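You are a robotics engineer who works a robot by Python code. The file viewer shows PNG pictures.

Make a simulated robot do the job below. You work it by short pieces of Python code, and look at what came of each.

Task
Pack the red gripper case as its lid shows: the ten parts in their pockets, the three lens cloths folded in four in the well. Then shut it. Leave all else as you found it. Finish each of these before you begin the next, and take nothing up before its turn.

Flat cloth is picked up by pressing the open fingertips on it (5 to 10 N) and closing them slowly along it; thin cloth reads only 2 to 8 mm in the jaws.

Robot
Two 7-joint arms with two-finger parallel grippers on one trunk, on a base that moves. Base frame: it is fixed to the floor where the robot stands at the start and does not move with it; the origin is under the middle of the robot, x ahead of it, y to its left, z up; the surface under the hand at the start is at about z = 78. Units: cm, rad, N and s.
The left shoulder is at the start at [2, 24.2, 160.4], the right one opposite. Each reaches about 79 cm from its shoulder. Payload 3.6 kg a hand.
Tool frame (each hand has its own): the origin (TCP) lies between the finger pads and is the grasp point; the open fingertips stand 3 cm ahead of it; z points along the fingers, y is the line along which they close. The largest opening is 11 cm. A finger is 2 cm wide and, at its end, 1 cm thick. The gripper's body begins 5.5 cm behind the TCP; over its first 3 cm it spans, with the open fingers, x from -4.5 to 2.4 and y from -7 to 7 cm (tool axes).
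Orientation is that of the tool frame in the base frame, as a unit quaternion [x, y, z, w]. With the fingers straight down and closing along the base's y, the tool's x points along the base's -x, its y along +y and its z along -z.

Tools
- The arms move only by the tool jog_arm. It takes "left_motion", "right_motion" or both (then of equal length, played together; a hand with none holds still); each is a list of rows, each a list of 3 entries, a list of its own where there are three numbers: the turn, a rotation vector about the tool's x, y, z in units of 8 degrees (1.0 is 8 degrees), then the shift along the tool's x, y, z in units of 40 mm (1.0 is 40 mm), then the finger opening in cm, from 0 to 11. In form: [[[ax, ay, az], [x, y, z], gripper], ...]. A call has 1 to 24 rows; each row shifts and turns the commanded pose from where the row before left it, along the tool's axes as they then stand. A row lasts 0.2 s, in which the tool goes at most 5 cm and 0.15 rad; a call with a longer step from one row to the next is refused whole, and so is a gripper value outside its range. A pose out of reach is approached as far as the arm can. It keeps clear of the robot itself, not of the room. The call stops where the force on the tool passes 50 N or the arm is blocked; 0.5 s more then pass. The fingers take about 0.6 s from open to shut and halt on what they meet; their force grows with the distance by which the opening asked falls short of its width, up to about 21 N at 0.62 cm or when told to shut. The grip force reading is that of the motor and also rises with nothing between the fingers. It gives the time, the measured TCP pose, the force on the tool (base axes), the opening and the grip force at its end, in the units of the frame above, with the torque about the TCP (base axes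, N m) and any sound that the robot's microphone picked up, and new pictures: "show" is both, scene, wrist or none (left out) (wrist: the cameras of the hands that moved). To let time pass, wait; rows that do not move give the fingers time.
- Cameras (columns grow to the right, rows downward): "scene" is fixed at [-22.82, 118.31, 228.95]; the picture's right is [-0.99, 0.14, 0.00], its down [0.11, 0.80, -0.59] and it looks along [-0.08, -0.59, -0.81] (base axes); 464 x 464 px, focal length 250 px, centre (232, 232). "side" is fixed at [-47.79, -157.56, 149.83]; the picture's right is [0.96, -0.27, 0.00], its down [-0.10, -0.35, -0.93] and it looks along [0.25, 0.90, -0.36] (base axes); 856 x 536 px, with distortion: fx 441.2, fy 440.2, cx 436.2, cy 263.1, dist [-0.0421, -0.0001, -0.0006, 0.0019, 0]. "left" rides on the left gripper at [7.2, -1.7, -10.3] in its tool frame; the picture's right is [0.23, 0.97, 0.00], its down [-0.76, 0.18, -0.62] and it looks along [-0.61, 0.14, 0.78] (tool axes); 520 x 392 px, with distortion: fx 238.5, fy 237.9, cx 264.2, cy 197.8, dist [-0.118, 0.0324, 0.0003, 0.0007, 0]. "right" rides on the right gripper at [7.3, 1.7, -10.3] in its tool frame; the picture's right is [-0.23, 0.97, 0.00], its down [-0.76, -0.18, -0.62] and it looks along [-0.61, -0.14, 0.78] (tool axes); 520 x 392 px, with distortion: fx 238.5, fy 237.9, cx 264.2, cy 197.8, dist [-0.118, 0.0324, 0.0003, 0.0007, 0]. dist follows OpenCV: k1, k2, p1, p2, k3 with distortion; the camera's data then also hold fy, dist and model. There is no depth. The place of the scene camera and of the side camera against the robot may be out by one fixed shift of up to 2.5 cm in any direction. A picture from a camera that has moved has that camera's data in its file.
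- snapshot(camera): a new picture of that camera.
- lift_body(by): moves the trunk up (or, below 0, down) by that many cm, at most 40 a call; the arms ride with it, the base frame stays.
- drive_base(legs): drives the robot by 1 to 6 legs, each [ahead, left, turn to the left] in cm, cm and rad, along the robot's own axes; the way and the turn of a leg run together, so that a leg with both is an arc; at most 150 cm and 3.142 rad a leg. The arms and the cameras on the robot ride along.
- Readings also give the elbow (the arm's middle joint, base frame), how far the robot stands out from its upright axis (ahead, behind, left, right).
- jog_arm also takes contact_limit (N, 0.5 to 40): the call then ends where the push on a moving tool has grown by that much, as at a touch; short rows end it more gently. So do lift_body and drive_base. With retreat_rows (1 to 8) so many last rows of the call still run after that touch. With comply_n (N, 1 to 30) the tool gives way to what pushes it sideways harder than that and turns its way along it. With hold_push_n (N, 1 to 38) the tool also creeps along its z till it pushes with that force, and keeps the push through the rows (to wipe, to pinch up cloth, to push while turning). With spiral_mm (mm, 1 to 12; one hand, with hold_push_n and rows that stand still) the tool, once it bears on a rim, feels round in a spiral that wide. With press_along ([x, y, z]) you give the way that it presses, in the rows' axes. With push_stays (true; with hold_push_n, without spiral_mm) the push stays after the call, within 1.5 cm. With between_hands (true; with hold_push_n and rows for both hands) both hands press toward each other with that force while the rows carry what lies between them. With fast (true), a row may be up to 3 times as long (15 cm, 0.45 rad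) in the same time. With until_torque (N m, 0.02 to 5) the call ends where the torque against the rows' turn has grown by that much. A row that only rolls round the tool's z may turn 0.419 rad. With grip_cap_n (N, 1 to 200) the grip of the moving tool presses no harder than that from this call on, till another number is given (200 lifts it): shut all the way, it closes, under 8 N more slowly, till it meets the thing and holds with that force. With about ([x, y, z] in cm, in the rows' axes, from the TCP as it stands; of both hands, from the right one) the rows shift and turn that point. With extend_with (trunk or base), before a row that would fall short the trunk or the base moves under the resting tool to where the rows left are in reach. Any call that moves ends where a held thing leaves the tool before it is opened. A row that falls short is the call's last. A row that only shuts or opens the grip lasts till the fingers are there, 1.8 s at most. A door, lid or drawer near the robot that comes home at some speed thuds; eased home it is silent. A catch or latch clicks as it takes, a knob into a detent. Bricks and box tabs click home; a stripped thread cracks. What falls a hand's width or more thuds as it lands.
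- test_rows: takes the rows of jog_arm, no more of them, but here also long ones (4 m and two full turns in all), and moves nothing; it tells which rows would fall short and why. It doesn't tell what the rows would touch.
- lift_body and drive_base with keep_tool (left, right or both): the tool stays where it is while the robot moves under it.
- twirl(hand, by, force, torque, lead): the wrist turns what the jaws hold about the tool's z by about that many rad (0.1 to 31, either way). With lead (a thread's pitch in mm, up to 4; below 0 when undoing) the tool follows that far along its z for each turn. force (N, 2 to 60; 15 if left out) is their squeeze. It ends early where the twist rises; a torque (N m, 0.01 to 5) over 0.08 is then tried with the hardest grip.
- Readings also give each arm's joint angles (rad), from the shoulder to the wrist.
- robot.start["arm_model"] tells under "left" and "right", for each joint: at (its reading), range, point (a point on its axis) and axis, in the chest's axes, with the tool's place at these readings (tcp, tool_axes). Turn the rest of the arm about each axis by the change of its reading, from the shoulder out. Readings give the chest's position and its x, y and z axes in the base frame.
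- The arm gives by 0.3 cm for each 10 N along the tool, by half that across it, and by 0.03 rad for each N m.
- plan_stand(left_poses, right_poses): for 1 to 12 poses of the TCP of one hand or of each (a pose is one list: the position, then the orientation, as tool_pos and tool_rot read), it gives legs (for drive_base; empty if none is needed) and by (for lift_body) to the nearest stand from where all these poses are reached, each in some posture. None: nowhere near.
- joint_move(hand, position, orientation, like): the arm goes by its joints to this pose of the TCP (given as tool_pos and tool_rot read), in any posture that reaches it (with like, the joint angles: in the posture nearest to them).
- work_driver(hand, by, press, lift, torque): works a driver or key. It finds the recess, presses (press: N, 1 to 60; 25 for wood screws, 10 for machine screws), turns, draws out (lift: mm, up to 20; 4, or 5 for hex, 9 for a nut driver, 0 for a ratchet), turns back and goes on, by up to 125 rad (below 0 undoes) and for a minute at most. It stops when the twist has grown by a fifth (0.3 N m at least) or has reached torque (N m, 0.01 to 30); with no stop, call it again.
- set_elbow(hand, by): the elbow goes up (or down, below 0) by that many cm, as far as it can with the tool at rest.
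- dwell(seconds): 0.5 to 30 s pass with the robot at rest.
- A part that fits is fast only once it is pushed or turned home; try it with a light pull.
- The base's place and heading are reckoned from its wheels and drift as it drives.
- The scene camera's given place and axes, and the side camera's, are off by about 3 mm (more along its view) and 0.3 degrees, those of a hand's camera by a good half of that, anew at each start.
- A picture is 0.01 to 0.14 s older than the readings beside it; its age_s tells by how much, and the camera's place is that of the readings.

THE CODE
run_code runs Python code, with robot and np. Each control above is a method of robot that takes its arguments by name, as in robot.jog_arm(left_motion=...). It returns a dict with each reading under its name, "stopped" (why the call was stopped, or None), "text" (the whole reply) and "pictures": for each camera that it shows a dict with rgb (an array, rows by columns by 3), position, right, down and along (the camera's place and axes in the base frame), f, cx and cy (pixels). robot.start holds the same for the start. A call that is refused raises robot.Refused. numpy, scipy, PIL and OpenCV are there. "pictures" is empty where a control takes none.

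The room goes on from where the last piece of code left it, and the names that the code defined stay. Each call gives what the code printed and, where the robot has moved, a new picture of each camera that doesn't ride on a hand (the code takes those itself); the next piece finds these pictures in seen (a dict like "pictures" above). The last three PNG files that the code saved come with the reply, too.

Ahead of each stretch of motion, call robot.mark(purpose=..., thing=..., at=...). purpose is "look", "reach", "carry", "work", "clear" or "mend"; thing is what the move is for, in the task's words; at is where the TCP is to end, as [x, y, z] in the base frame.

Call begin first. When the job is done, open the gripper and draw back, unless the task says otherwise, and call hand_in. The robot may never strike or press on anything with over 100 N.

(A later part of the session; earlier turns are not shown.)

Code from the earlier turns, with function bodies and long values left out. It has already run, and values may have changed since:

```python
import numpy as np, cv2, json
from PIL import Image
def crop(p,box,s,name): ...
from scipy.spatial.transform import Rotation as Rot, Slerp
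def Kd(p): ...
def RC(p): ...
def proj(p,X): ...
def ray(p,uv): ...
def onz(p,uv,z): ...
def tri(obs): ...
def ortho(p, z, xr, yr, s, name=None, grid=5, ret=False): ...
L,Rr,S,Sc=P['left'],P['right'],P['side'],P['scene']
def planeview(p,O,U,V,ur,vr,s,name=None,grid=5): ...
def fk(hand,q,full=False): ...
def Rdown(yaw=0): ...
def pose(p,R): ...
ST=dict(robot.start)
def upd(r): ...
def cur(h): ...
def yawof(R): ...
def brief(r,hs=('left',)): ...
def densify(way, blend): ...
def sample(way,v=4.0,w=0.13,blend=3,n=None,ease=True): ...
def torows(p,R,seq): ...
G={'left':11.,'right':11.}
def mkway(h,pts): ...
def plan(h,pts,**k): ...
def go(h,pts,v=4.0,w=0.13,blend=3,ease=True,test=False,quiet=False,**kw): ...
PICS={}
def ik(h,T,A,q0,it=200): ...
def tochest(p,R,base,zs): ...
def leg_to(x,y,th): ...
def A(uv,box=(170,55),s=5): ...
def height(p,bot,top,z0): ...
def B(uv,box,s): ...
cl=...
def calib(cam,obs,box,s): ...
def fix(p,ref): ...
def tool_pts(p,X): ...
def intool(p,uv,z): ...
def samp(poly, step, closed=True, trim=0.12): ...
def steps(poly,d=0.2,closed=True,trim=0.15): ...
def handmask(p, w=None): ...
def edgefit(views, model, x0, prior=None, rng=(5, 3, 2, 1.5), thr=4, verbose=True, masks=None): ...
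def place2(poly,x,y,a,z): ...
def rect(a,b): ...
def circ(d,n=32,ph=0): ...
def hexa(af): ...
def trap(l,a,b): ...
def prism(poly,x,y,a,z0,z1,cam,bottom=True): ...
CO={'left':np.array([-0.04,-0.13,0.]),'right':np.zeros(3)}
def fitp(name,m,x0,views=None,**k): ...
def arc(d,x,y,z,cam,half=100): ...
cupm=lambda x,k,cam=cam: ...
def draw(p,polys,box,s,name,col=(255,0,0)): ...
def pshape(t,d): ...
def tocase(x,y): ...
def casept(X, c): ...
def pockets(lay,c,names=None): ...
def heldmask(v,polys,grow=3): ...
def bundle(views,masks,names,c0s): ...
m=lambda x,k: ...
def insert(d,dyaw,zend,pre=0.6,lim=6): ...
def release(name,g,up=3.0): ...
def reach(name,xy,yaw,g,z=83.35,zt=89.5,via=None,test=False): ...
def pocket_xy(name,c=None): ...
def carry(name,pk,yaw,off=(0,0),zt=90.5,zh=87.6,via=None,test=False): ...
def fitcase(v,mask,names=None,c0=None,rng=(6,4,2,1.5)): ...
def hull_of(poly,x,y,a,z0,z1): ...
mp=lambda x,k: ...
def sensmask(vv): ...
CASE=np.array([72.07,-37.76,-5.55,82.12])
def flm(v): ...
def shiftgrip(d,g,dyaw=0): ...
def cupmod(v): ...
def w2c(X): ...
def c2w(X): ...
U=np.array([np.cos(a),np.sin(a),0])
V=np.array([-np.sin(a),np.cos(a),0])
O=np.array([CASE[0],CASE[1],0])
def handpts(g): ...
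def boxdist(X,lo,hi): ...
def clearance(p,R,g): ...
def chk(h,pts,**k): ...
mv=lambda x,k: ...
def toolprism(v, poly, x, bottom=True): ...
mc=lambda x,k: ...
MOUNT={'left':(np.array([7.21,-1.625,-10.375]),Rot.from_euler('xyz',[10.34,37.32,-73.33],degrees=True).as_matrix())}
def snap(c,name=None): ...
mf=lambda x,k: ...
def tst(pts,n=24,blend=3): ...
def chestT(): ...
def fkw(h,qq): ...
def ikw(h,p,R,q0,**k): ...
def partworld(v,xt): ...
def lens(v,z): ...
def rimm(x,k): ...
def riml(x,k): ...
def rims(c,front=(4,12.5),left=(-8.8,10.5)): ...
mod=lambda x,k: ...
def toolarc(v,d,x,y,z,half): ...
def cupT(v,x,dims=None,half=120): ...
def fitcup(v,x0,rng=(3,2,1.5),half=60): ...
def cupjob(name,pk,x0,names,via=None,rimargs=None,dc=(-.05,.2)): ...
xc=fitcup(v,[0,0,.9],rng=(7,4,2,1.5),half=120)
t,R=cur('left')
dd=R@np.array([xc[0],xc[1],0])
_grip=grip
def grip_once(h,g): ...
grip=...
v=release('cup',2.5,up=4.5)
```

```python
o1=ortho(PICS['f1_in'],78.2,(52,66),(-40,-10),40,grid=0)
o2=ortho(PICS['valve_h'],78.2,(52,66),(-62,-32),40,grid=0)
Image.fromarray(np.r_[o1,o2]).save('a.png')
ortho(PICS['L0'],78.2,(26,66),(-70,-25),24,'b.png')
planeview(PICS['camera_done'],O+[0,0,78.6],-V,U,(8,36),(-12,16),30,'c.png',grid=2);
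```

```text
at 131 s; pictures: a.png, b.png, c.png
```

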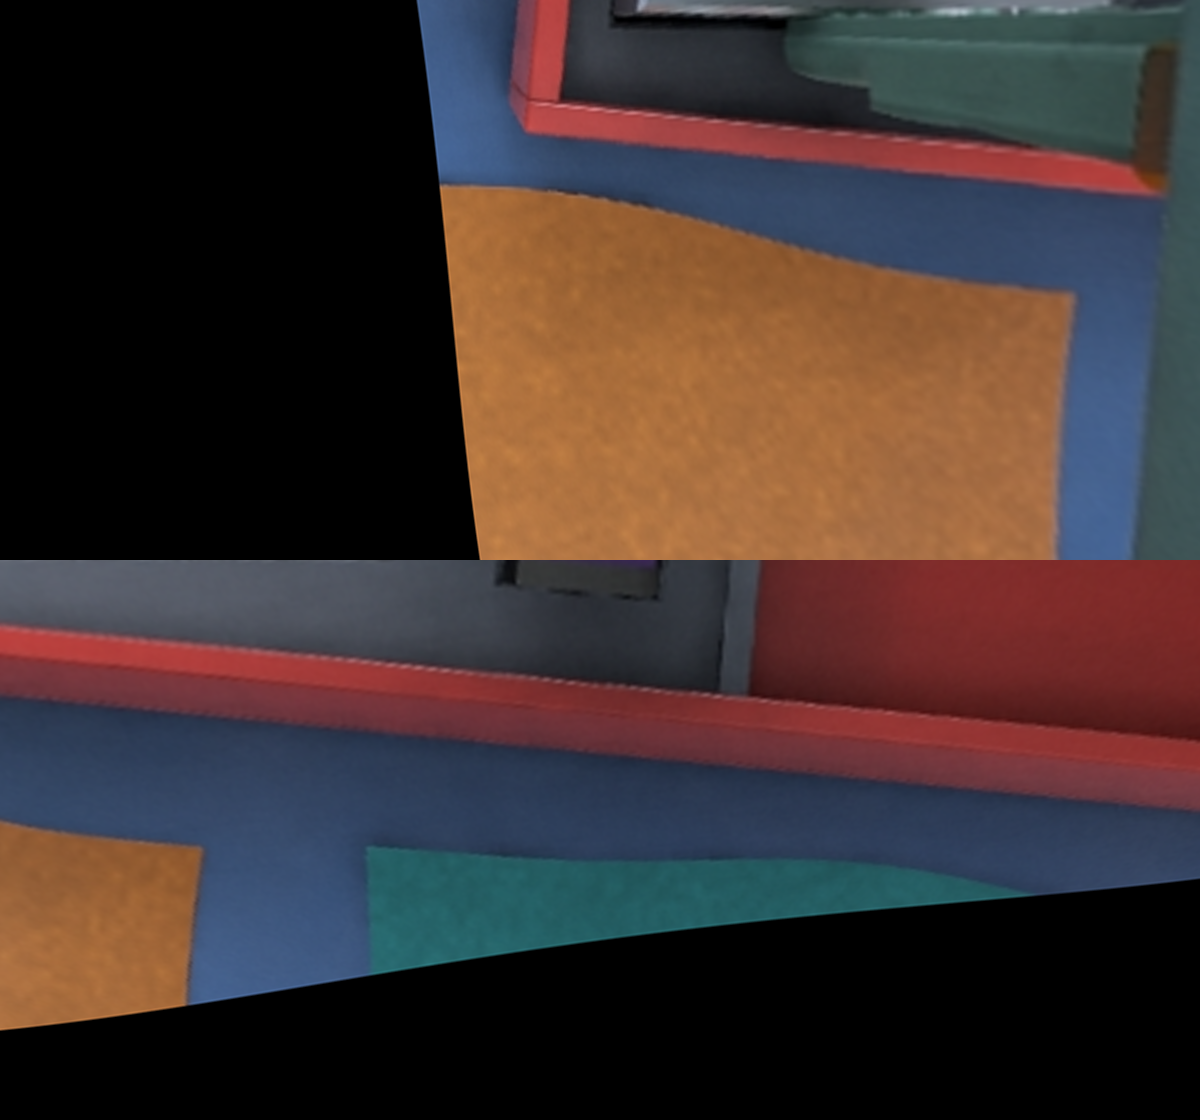

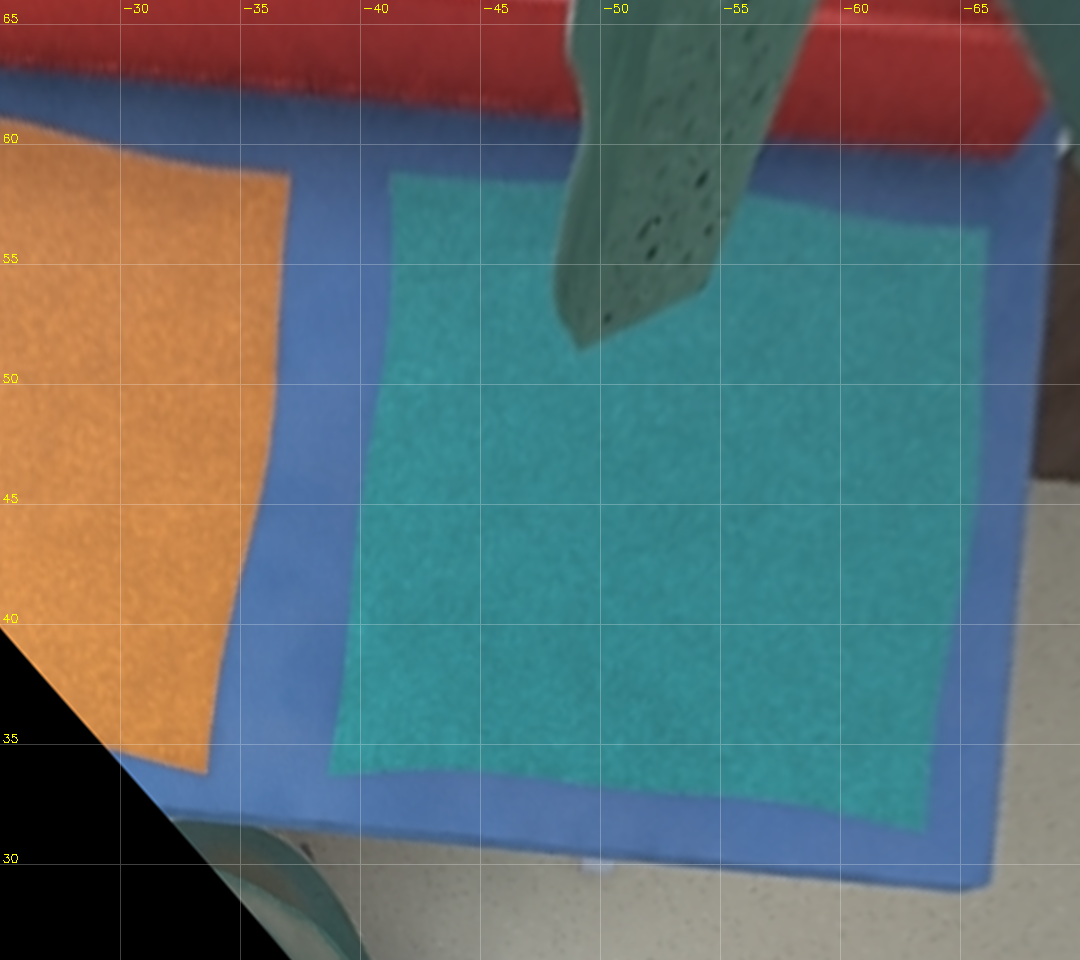

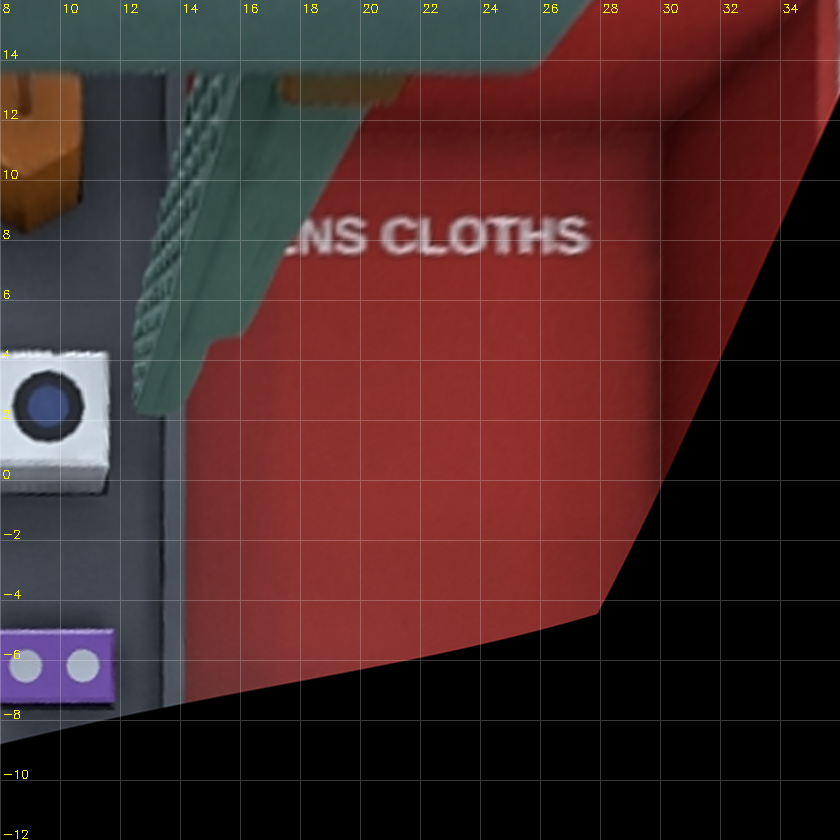

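```python
for k,x in cl.items(): print(k,np.round(w2c(x),1))
pr=snap('right','R0');pr['tool']=cur('right')
t,R=pr['tool'];print(R.T@(pr['position']-t),np.degrees(Rot.from_matrix(RC(pr)@R).as_euler('xyz')))
Rr['tool']=(np.array(robot.start['right_tool_pos']),Rot.from_quat(robot.start['right_tool_rot']).as_matrix());t,R=Rr['tool'];print(R.T@(Rr['position']-t),np.degrees(Rot.from_matrix(RC(Rr)@R).as_euler('xyz')))
o1=cv2.resize(np.ascontiguousarray(pr['rgb'][150:220,140:210]),None,fx=9,fy=9,interpolation=cv2.INTER_CUBIC);o2=cv2.resize(np.ascontiguousarray(pr['rgb'][110:180,330:400]),None,fx=9,fy=9,interpolation=cv2.INTER_CUBIC)
Image.fromarray(np.concatenate([o1,o2],1)).save('a.png')
YA=CASE[2]
def cw(u,v_,z): return c2w([u,v_,z])
bg=cw(-63.5,-17.2,0);print(bg)
def ikbase(h,p,R,base,q0):
    Bm=Rot.from_euler('z',base[2]).as_matrix();c=np.array([base[0],base[1],130.5])+Bm@np.array([2.1,0,0]);Rc=Bm@Rot.from_euler('y',0.0623).as_matrix()
    q,e,el=ik(h,Rc.T@(p-c),Rc.T@R,q0);return q,e,c+Rc@el
base=(bg[0],bg[1],np.radians(YA))
for h,vv_,yw in(('left',-6.5,-90),('right',-28,90)):
    q=robot.start[h+'_joint angles']
    for u,z in((-35,90),(-35,81.2),(-25,89),(-17,82),(-14,86)):
        q,e,el=ikbase(h,cw(u,vv_,z),Rdown(np.radians(YA+yw)),base,q);print(h,u,z,np.round(q,2),round(e,3),np.round(w2c(el)))
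# hand sweep during the drive
def sweep(leg,n=10):
    x0,y0,t0=ST['robot x, y, heading'];out=[]
    for s in np.linspace(0,1,n+1):
        a=leg[2]*s;d=np.array(leg[:2])*s
        if abs(a)>1e-6: d=np.sin(a/2)/(a/2)*Rot.from_euler('z',a/2).as_matrix()[:2,:2]@d
        b=np.array([x0,y0])+Rot.from_euler('z',t0).as_matrix()[:2,:2]@d;Rz=Rot.from_euler('z',a).as_matrix();o=[np.round(w2c([*b,0])[:2],1)]
        for h in('left','right'):
            p,R=cur(h);p2=Rz@(p-[x0,y0,0])+[*b,0];o+=[np.round(w2c(p2),1)]
            if h=='left': o+=[np.round(clearance(p2,Rz@R,G[h])[0],1)]
        print(*o)
leg=leg_to(*base);print(leg);sweep(leg)
```

```text
gr_fl [-37.8  -4.5  78.1]
or_fr [-38.2   0.6  78.1]
gr_bl [-12.6  -4.7  78.1]
or_br [-13.3  -0.3  78.1]
gr_fr [-37.6 -29.4  78.1]
gr_br [-12.5 -29.4  78.1]
or_bl [-12.7  24.3  78.1]
pk_br [-12.9  29.5  78.1]
pk_bl [-13.3  54.4  78.1]
pk_fl [-38.1  54.7  78.1]
pk_fr [-37.5  29.5  78.1]
or_fl [-37.4  25.5  78.1]
[  7.29245548   1.63882989 -10.20839506] [ -10.23488818   37.36208678 -106.58399878]
[  7.32194514   1.70488368 -10.21682882] [ -10.14003747   37.44701398 -106.55877317]
[  7.20418964 -48.73800742   0.        ]
left -35 90 [ 0.91  0.59 -1.57  2.09  1.44 -1.84  0.53] 0.0 [-39.  22. 112.]
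left -35 81.2 [ 0.61  0.53 -1.41  1.84  1.16 -1.72  0.26] 0.0 [-44.  20. 106.]
left -25 89 [ 0.97  0.51 -1.46  1.74  1.51 -1.75  0.21] 0.0 [-37.  20. 113.]
left -17 82 [ 0.86  0.28 -1.27  1.16  1.34 -1.59 -0.24] 0.0 [-37.  13. 110.]
left -14 86 [ 0.96  0.27 -1.27  1.13  1.45 -1.66 -0.24] 0.0 [-35.  12. 112.]
right -35 90 [ 0.92  0.6  -1.57  2.09  1.44 -1.84  0.53] 0.0 [-39. -56. 112.]
right -35 81.2 [ 0.61  0.53 -1.41  1.84  1.16 -1.72  0.26] 0.0 [-44. -55. 106.]
right -25 89 [ 0.97  0.51 -1.46  1.74  1.51 -1.75  0.2 ] 0.0 [-37. -54. 113.]
right -17 82 [ 0.86  0.28 -1.27  1.17  1.34 -1.59 -0.24] 0.0 [-37. -47. 110.]
right -14 86 [ 0.96  0.27 -1.27  1.14  1.45 -1.66 -0.25] 0.0 [-35. -47. 112.]
[6.309565378222951, -31.143629067385145, 1.0181342265143147]
[-54.2  11.8] [ 0.  10.6 90.3] 6.5 [-73.2 -42.   81.6]
[-56.4   9.5] [-2.4 13.9 90.3] 8.4 [-69.9 -45.9  81.6]
[-58.4   7. ] [-5.1 16.8 90.3] 10.7 [-66.1 -49.5  81.6]
[-60.1   4.3] [-8.  19.5 90.3] 13.9 [-62.  -52.7  81.6]
[-61.5   1.5] [-11.3  21.9  90.3] 17.8 [-57.7 -55.4  81.6]
[-62.6  -1.5] [-14.7  23.9  90.3] 22.0 [-53.  -57.7  81.6]
[-63.5  -4.6] [-18.4  25.6  90.3] 26.4 [-48.2 -59.5  81.6]
[-63.9  -7.7] [-22.2  26.9  90.3] 30.8 [-43.1 -60.8  81.6]
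[-64.1 -10.9] [-26.1  27.8  90.3] 35.2 [-38.  -61.6  81.6]
[-64.  -14.1] [-30.   28.3  90.3] 39.5 [-32.9 -61.9  81.6]
[-63.5 -17.2] [-34.1  28.4  90.3] 43.8 [-27.7 -61.6  81.6]
at 131 s; pictures: a.png
```

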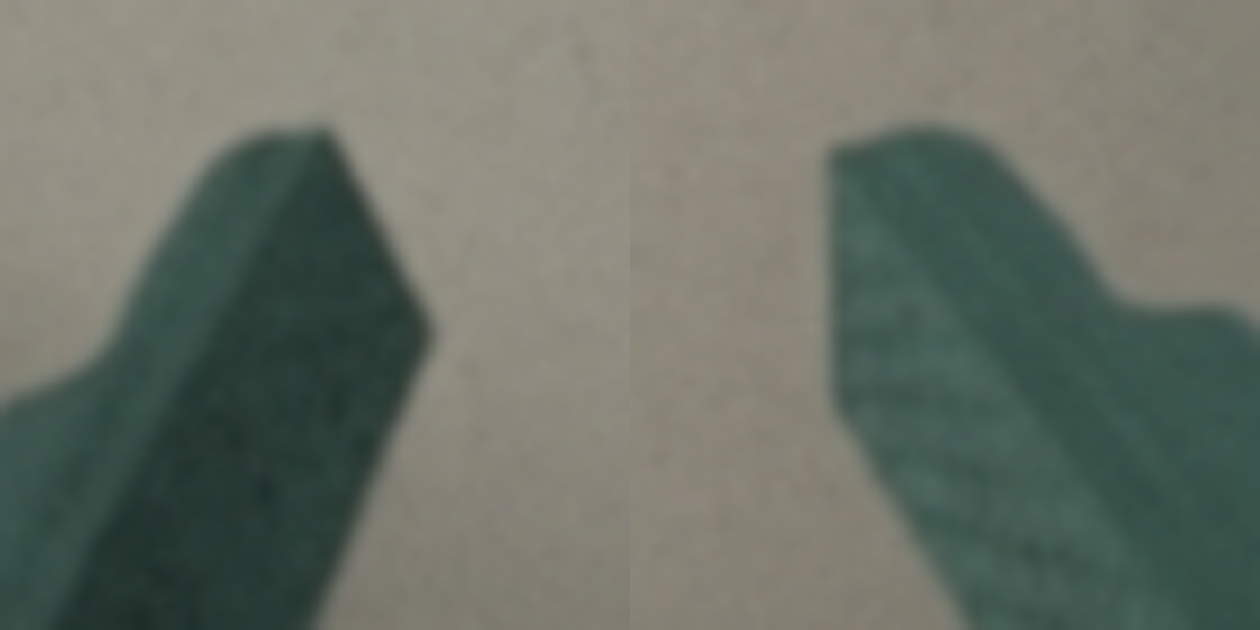

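```python
print(np.round(intool(Rr,[B((328,122),(140,150),9),B((437,328),(140,150),9),B((826-630,150),(330,110),9),B((830-630,400),(330,110),9)],3),2))
robot.mark(purpose='reach',thing='green lens cloth',at=list(cw(-34,28.4,90.3)))
r=upd(robot.drive_base(legs=[leg]));brief(r,('left','right'));print(ST['robot x, y, heading'],ST['chest position'])
```

```text
[[ 1.14 -5.56  3.  ]
 [-0.75 -5.54  3.  ]
 [ 1.11  5.51  3.  ]
 [-0.77  5.51  3.  ]]
t=133.9 stop=None | left p=[40.99 -5.66 90.28] yaw=-36.4 z=[-0.004 -0.005 -1.   ] F=[-0.1, -0.2, -0.1] w=2.51 g=0.0 el=[21.5, 5.29, 127.81] q=[ 1.4   1.48 -2.07  1.91  1.55 -1.06  0.28]| right p=[ 40.   -95.88  81.63] yaw=-4.9 z=[-0.006 -0.004 -1.   ] F=[0.2, -0.2, 0.2] w=10.98 g=0.0 el=[14.71, -99.49, 114.09] q=[ 0.33  1.04 -0.77  1.5   1.42 -1.35  0.72] ['stops so far: 1']
[8.1, -48.87, -0.085] [10.09, -48.96, 130.48]
at 134 s; pictures: scene, side
```

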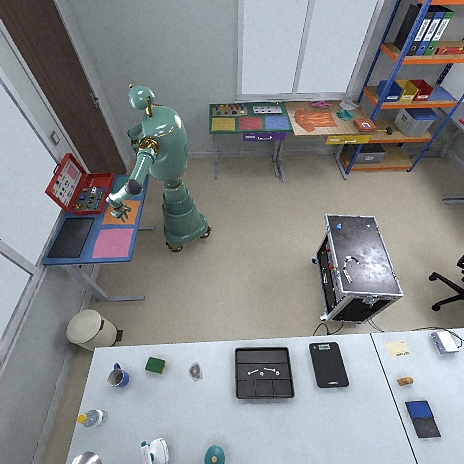

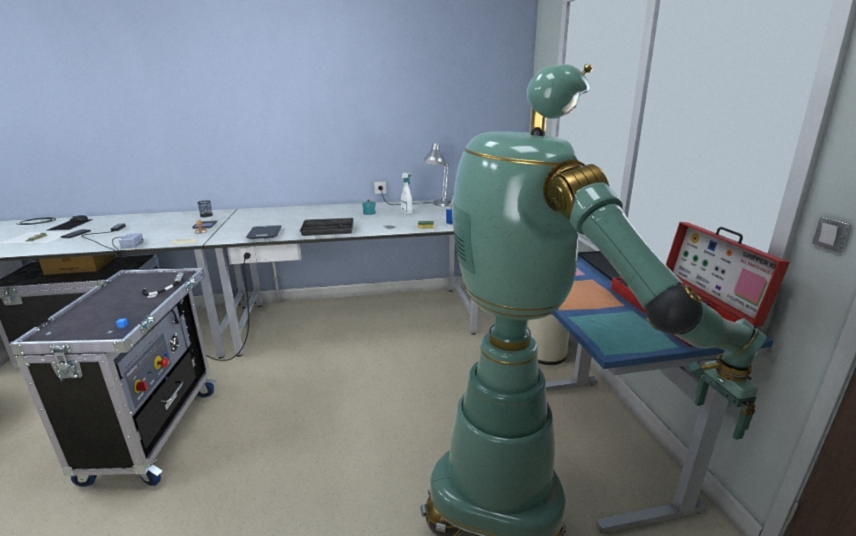

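```python
CO['right']=np.array([-0.15,0.02,0.]);MOUNT['right']=(np.array([7.31,1.68,-10.21]),Rot.from_euler('xyz',[-10.19,37.4,-106.57],degrees=True).as_matrix())
def plan2(pl,pr_,n=None,**k):
    wl,wr=mkway('left',pl),mkway('right',pr_)
    if n is None: n=max(len(sample(wl,**k)),len(sample(wr,**k)))
    return torows(wl[0][0],wl[0][1],sample(wl,n=n,**k)),torows(wr[0][0],wr[0][1],sample(wr,n=n,**k))
def run2(rl,rr,test=False,**kw):
    if test: 
        tt=robot.test_rows(left_motion=rl,right_motion=rr)['text'];print(len(rl),tt);return tt.startswith('every')
    r=upd(robot.jog_arm(left_motion=rl,right_motion=rr,**kw));G['left']=rl[-1][2];G['right']=rr[-1][2];brief(r,('left','right'));return r
def cview(p,z,ur,vr,s,name=None,grid=2):
    # top view in the case frame: up=+u, left=+v ; labels on top are -v
    return planeview(p,O+[0,0,z],-V,U,(-vr[1],-vr[0]),ur,s,name,grid)
W0=4.5
rl,rr=plan2([(cw(-34.6,2,89),YA-85,W0),(cw(-34.6,-6,85.5),YA-90)],[(cw(-31,-48,88),YA+35,7),(cw(-34.6,-32,88),YA+88,W0),(cw(-34.6,-27.9,85.5),YA+90)],blend=4)
if run2(rl,rr,test=True):
    robot.mark(purpose='reach',thing='green lens cloth',at=list(cw(-34.6,-6,81.2)))
    run2(rl,rr)
    a=snap('left','g_l0');b=snap('right','g_r0')
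    Image.fromarray(np.concatenate([a['rgb'][:280],b['rgb'][:280]],1)).resize((1352,364)).save('a.png')
    Image.fromarray(np.concatenate([cview(a,78.2,(-44,-20),(-14,4),34),cview(b,78.2,(-44,-20),(-38,-20),34)],1)).save('b.png')
```

```text
15 every row is in reach
t=137.3 stop=None | left p=[ 37.01 -40.46  85.51] yaw=-95.5 z=[-0.003  0.003 -1.   ] F=[0.1, 0.0, 0.2] w=4.48 g=0.0 el=[40.79, -15.0, 117.69] q=[ 1.23  0.48 -2.05  1.98  1.31 -1.37  0.53]| right p=[ 34.87 -62.12  85.48] yaw=84.5 z=[ 0.003 -0.006 -1.   ] F=[0.2, -0.1, 0.0] w=4.48 g=0.0 el=[22.1, -88.01, 105.4] q=[ 0.51  0.54 -1.23  2.    1.25 -1.99  0.35] ["left joints allow a turn about the tool's z of: [3.665, -2.618]", "right joints allow a turn about the tool's z of: [3.316, -3.491]", 'stops so far: 1']
at 137 s; pictures: scene, side, a.png, b.png
```

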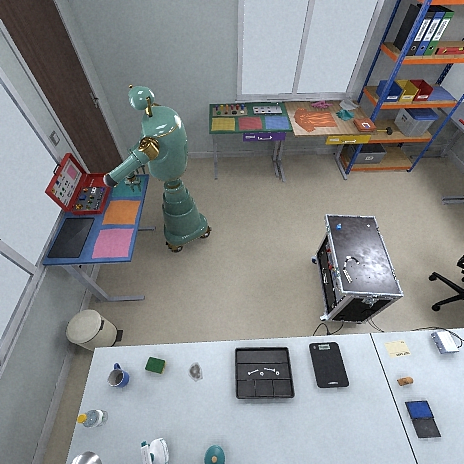

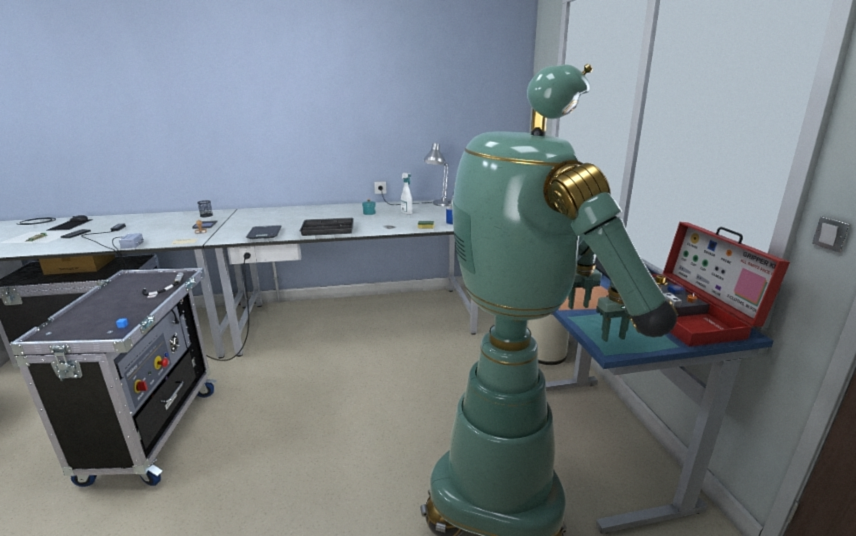

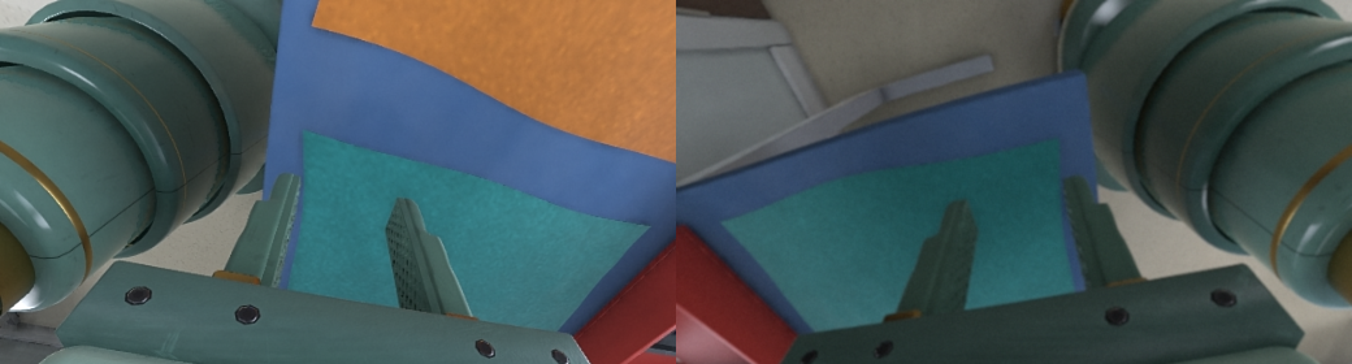

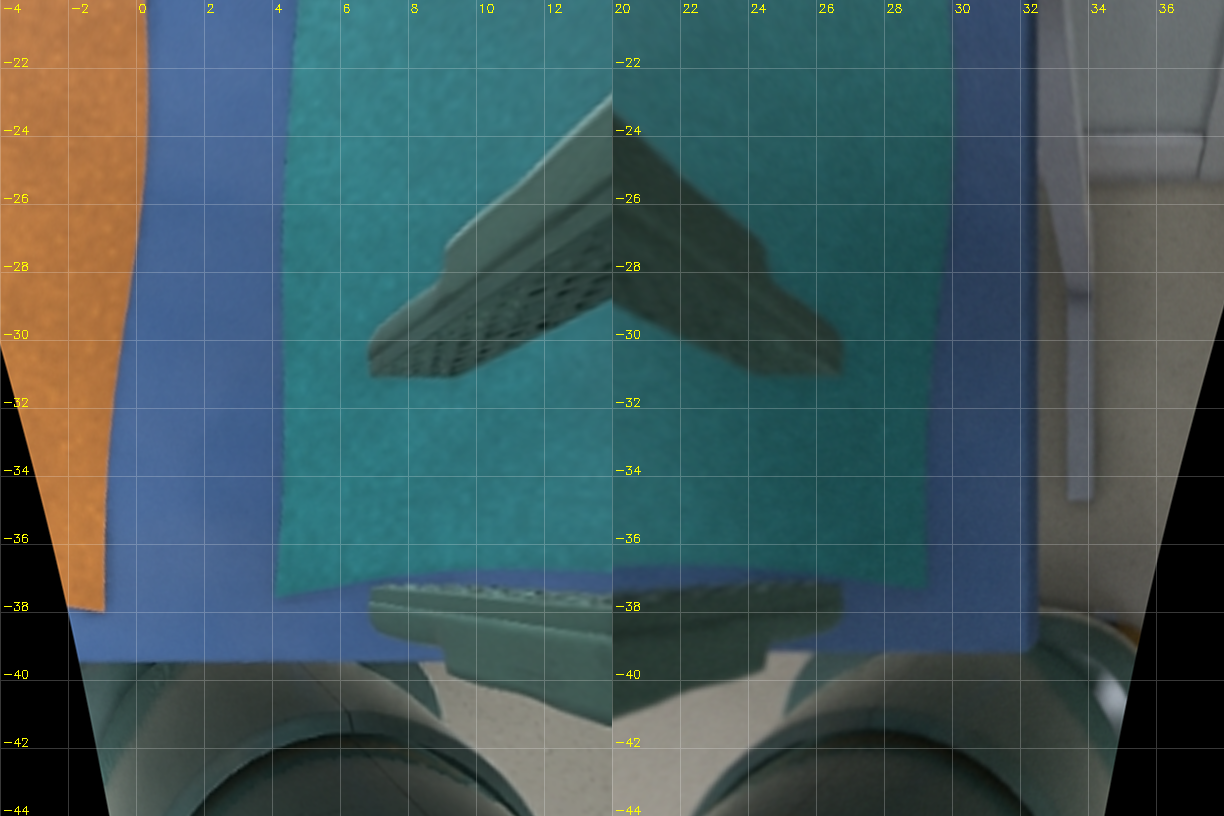

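```python
print(w2c(onz(a,[B((650,226),(0,0),1.3)],78.2)),w2c(onz(b,[B((720-676,220),(0,0),1.3)],78.2)))
rl,rr=plan2([(cw(-34.1,-5.7,81.7),)],[(cw(-33.9,-27.7,81.7),)],v=1.8)
run2(rl,rr)
robot.mark(purpose='work',thing='green lens cloth',at=list(cw(-34.1,-5.7,81.2)))
rows=[[[0,0,0],[0,0,0],W0]]*3
r=run2(rows,rows,hold_push_n=7)
a=snap('left','g_l1');b=snap('right','g_r1')
def pair(a,b,name,box=(110,60,410,250),s=2.3):
    x0,y0,x1,y1=box
    Image.fromarray(np.concatenate([cv2.resize(np.ascontiguousarray(p['rgb'][y0:y1,x0:x1]),None,fx=s,fy=s,interpolation=cv2.INTER_CUBIC) for p in(a,b)],1)).save(name)
pair(a,b,'a.png')
```

```text
[[-12.05766994  -4.36670701  78.2       ]] [[-12.90077612 -29.59631354  78.2       ]]
t=138.5 stop=None | left p=[ 37.59 -40.06  81.67] yaw=-95.4 z=[-0.004  0.002 -1.   ] F=[-0.2, -0.1, 0.4] w=4.48 g=0.0 el=[39.9, -15.41, 115.61] q=[ 1.15  0.46 -2.06  1.85  1.24 -1.29  0.44]| right p=[ 35.64 -62.08  81.68] yaw=84.5 z=[ 0.001 -0.004 -1.   ] F=[0.0, 0.0, 0.1] w=4.48 g=0.1 el=[21.58, -86.99, 104.7] q=[ 0.48  0.51 -1.24  1.86  1.14 -1.84  0.22] ["left joints allow a turn about the tool's z of: [3.665, -2.793]", "right joints allow a turn about the tool's z of: [3.316, -3.491]", 'stops so far: 1']
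t=139.5 stop=None | left p=[ 37.56 -40.06  81.28] yaw=-95.4 z=[ 0.001  0.001 -1.   ] F=[-1.7, 1.2, 7.2] w=4.48 g=0.1 el=[39.79, -15.5, 115.31] q=[ 1.14  0.46 -2.06  1.84  1.23 -1.28  0.44]| right p=[ 35.6  -62.1   81.02] yaw=84.4 z=[ 0.003 -0.006 -1.   ] F=[0.1, 0.1, 0.3] w=4.48 g=0.1 el=[21.51, -86.9, 104.6] q=[ 0.48  0.51 -1.24  1.83  1.12 -1.82  0.2 ] ["left joints allow a turn about the tool's z of: [3.665, -2.793]", "right joints allow a turn about the tool's z of: [3.316, -3.491]", 'stops so far: 1']
at 140 s; pictures: scene, side, a.png
```

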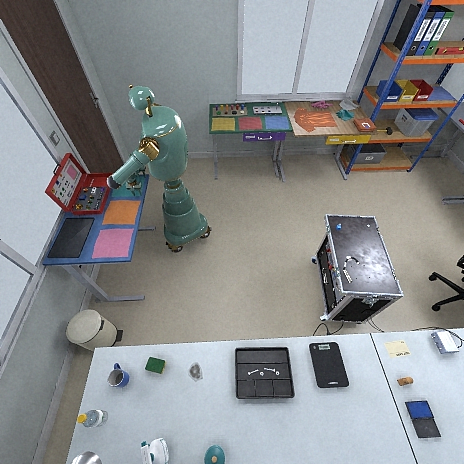

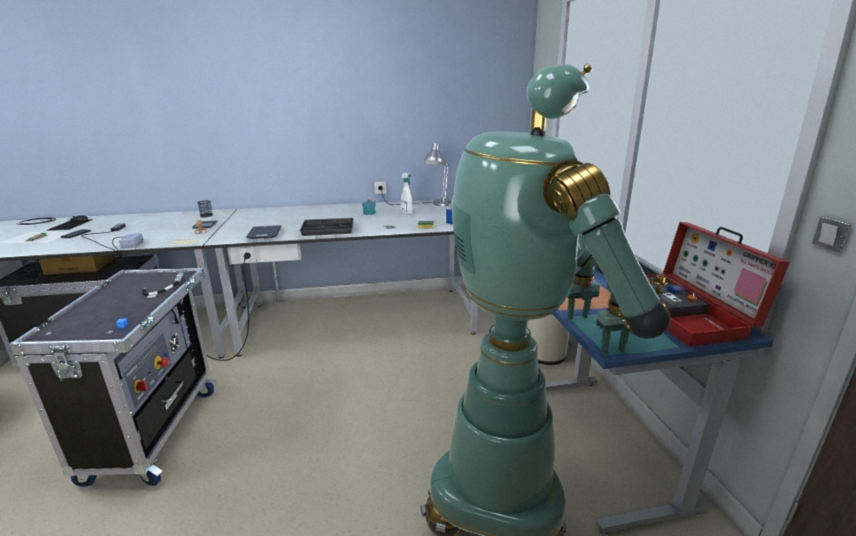

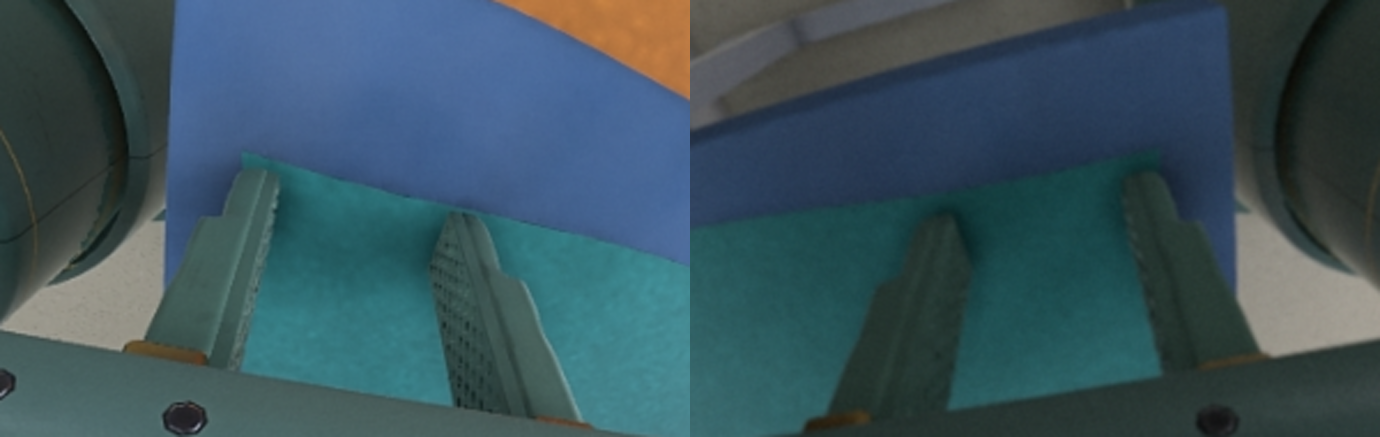

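```python
rows=[[[0,0,0],[0,0,0],W0]]*4
r=run2(rows,rows,hold_push_n=7)
if ST['right_contact_force'][2]>4.5 and ST['left_contact_force'][2]>4.5:
    rows=[[[0,0,0],[0,0,0],float(g)] for g in list(np.linspace(W0,0,10)[1:])+[0,0]]
    r=run2(rows,rows,hold_push_n=7)
a=snap('left','g_l2');b=snap('right','g_r2');pair(a,b,'a.png')
```

```text
t=140.5 stop=None | left p=[ 37.56 -40.06  81.28] yaw=-95.4 z=[ 0.001  0.001 -1.   ] F=[-1.0, 1.5, 7.1] w=4.48 g=0.1 el=[39.79, -15.5, 115.31] q=[ 1.14  0.46 -2.06  1.84  1.23 -1.28  0.44]| right p=[ 35.63 -62.09  80.92] yaw=84.5 z=[-0.    -0.006 -1.   ] F=[-0.7, -1.4, 7.3] w=4.48 g=0.0 el=[21.49, -86.79, 104.5] q=[ 0.48  0.5  -1.24  1.83  1.12 -1.82  0.2 ] ["left joints allow a turn about the tool's z of: [3.665, -2.793]", "right joints allow a turn about the tool's z of: [3.491, -3.491]", 'stops so far: 1']
t=144.2 stop=stopped in row 8 (left hand): the held thing left the tool; the commanded pose is now the measured one | left p=[ 37.71 -40.11  81.27] yaw=-95.6 z=[ 0.005 -0.006 -1.   ] F=[-0.6, -0.2, 1.2] w=0.46 g=0.3 el=[39.69, -15.4, 115.3] q=[ 1.14  0.46 -2.05  1.84  1.22 -1.28  0.44]| right p=[ 35.68 -62.04  80.95] yaw=84.4 z=[-0.    -0.003 -1.   ] F=[0.0, 0.1, 0.6] w=0.99 g=13.2 el=[21.49, -86.79, 104.5] q=[ 0.48  0.5  -1.24  1.83  1.12 -1.82  0.2 ] ["left joints allow a turn about the tool's z of: [3.665, -2.793]", "right joints allow a turn about the tool's z of: [3.316, -3.491]", 'stops so far: 1', 'stopped in row 8 (left hand): the held thing left the tool; the commanded pose is now the measured one']
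at 144 s; pictures: scene, side, a.png
```

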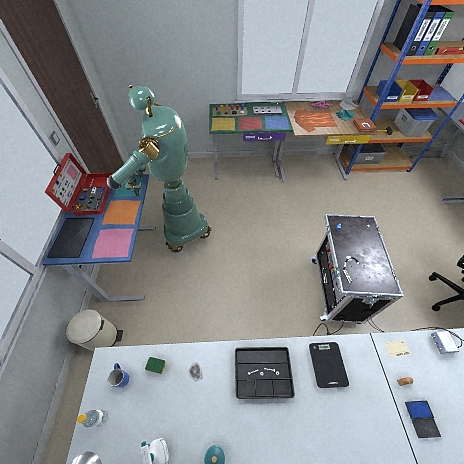

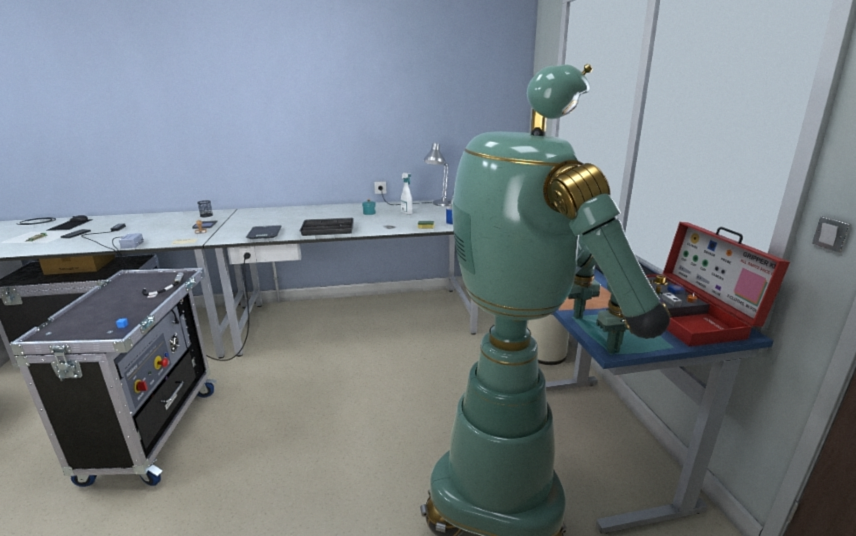

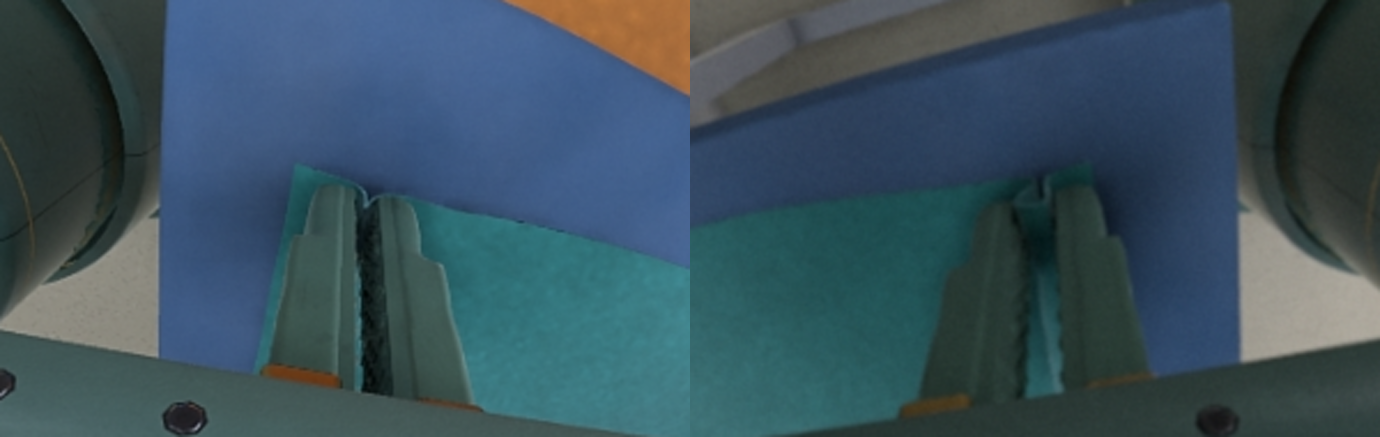

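```python
pair(a,b,'b.png',(215,110,325,230),6)
rows=[[[0,0,0],[0,0,0],0.]]*3
r=run2(rows,rows)
a=snap('left','g_l3');b=snap('right','g_r3');pair(a,b,'a.png',(215,110,325,230),6)
```

```text
t=144.9 stop=None | left p=[ 37.74 -40.12  81.27] yaw=-95.6 z=[ 0.005 -0.006 -1.   ] F=[-0.3, -0.2, 0.7] w=0.23 g=21.2 el=[39.69, -15.4, 115.3] q=[ 1.14  0.46 -2.05  1.84  1.22 -1.28  0.44]| right p=[ 35.71 -62.04  80.95] yaw=84.4 z=[-0.    -0.003 -1.   ] F=[-0.2, 0.2, 0.8] w=0.91 g=21.0 el=[21.61, -86.79, 104.51] q=[ 0.48  0.5  -1.24  1.83  1.13 -1.82  0.2 ] ["left joints allow a turn about the tool's z of: [3.665, -2.793]", "right joints allow a turn about the tool's z of: [3.316, -3.491]", 'stops so far: 1']
at 145 s; pictures: scene, side, b.png, a.png
```

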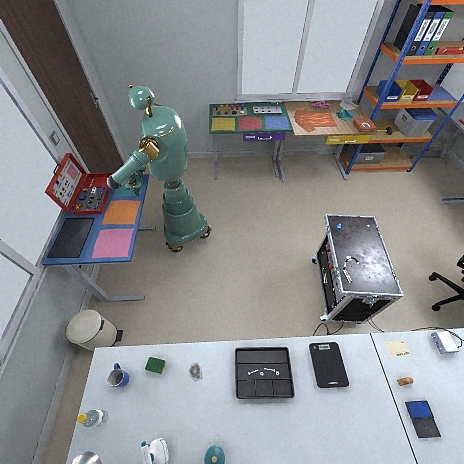

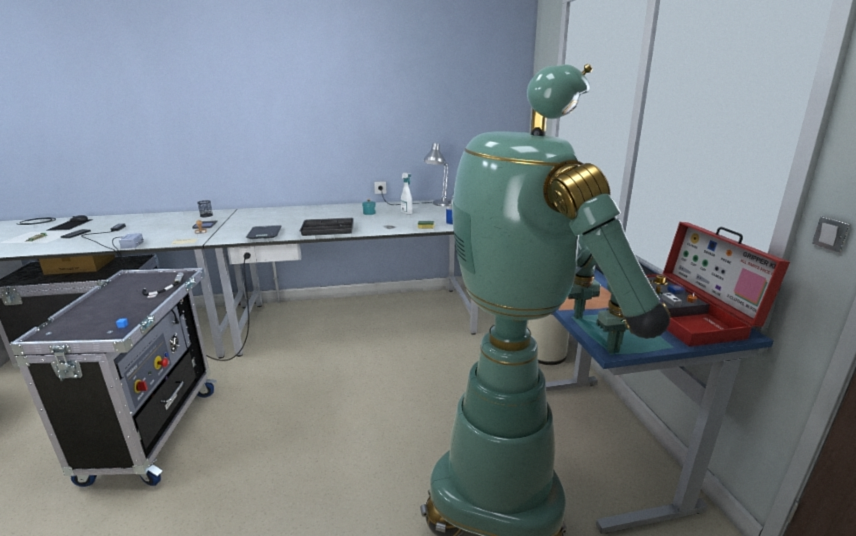

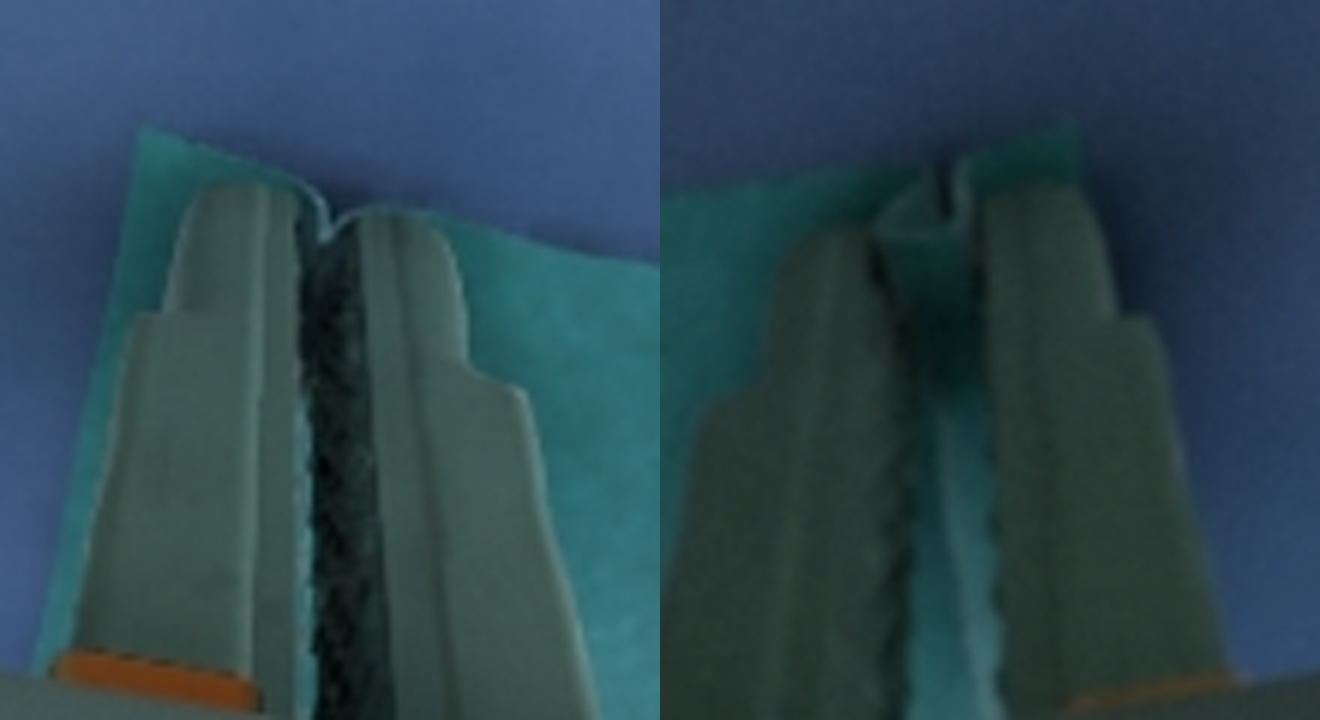

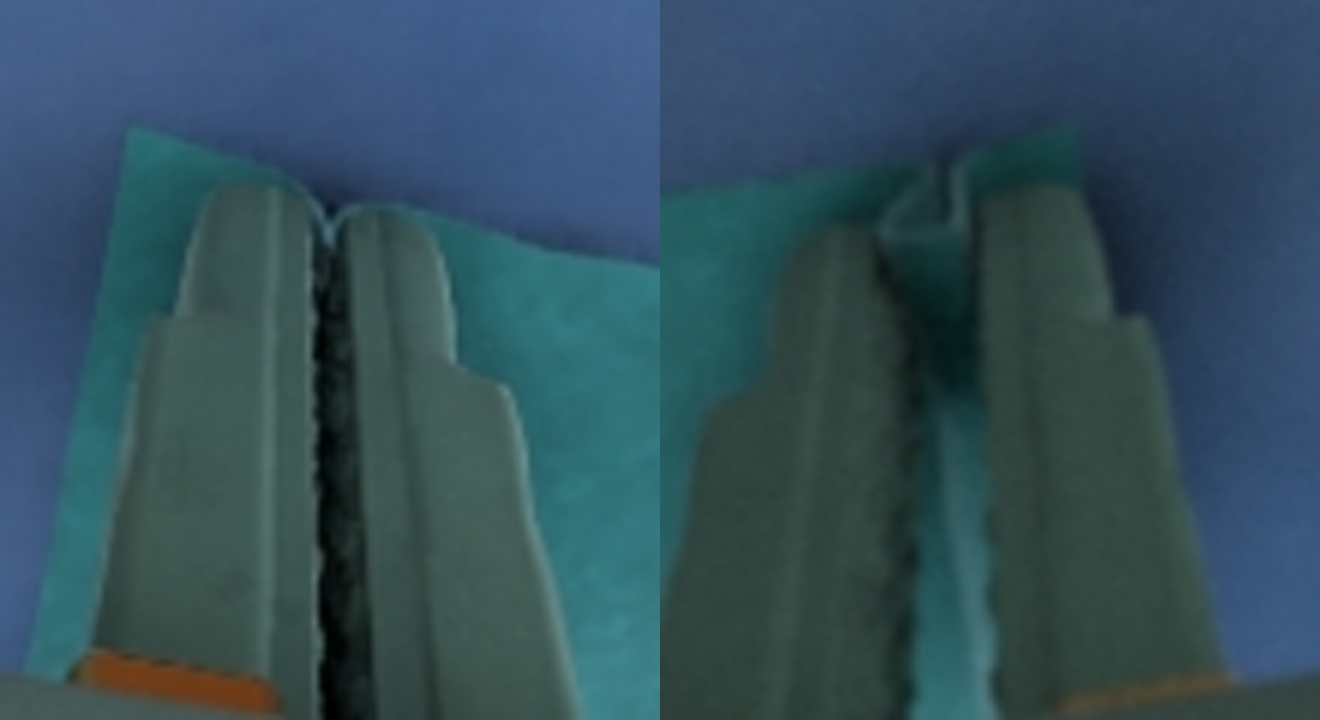

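```python
Image.fromarray(np.concatenate([cview(a,78.3,(-42,-8),(-16,2),26),cview(b,77.95,(-42,-8),(-36,-18),26)],1)).save('b.png')
print(w2c(cur('left')[0]),w2c(cur('right')[0]))
s1=snap('side');crop(s1,(540,270,720,380),6,'a.png')
```

```text
[-33.94082118  -5.66914082  81.27      ] [-33.84132607 -27.68271392  80.95      ]
at 145 s; pictures: b.png, a.png
```

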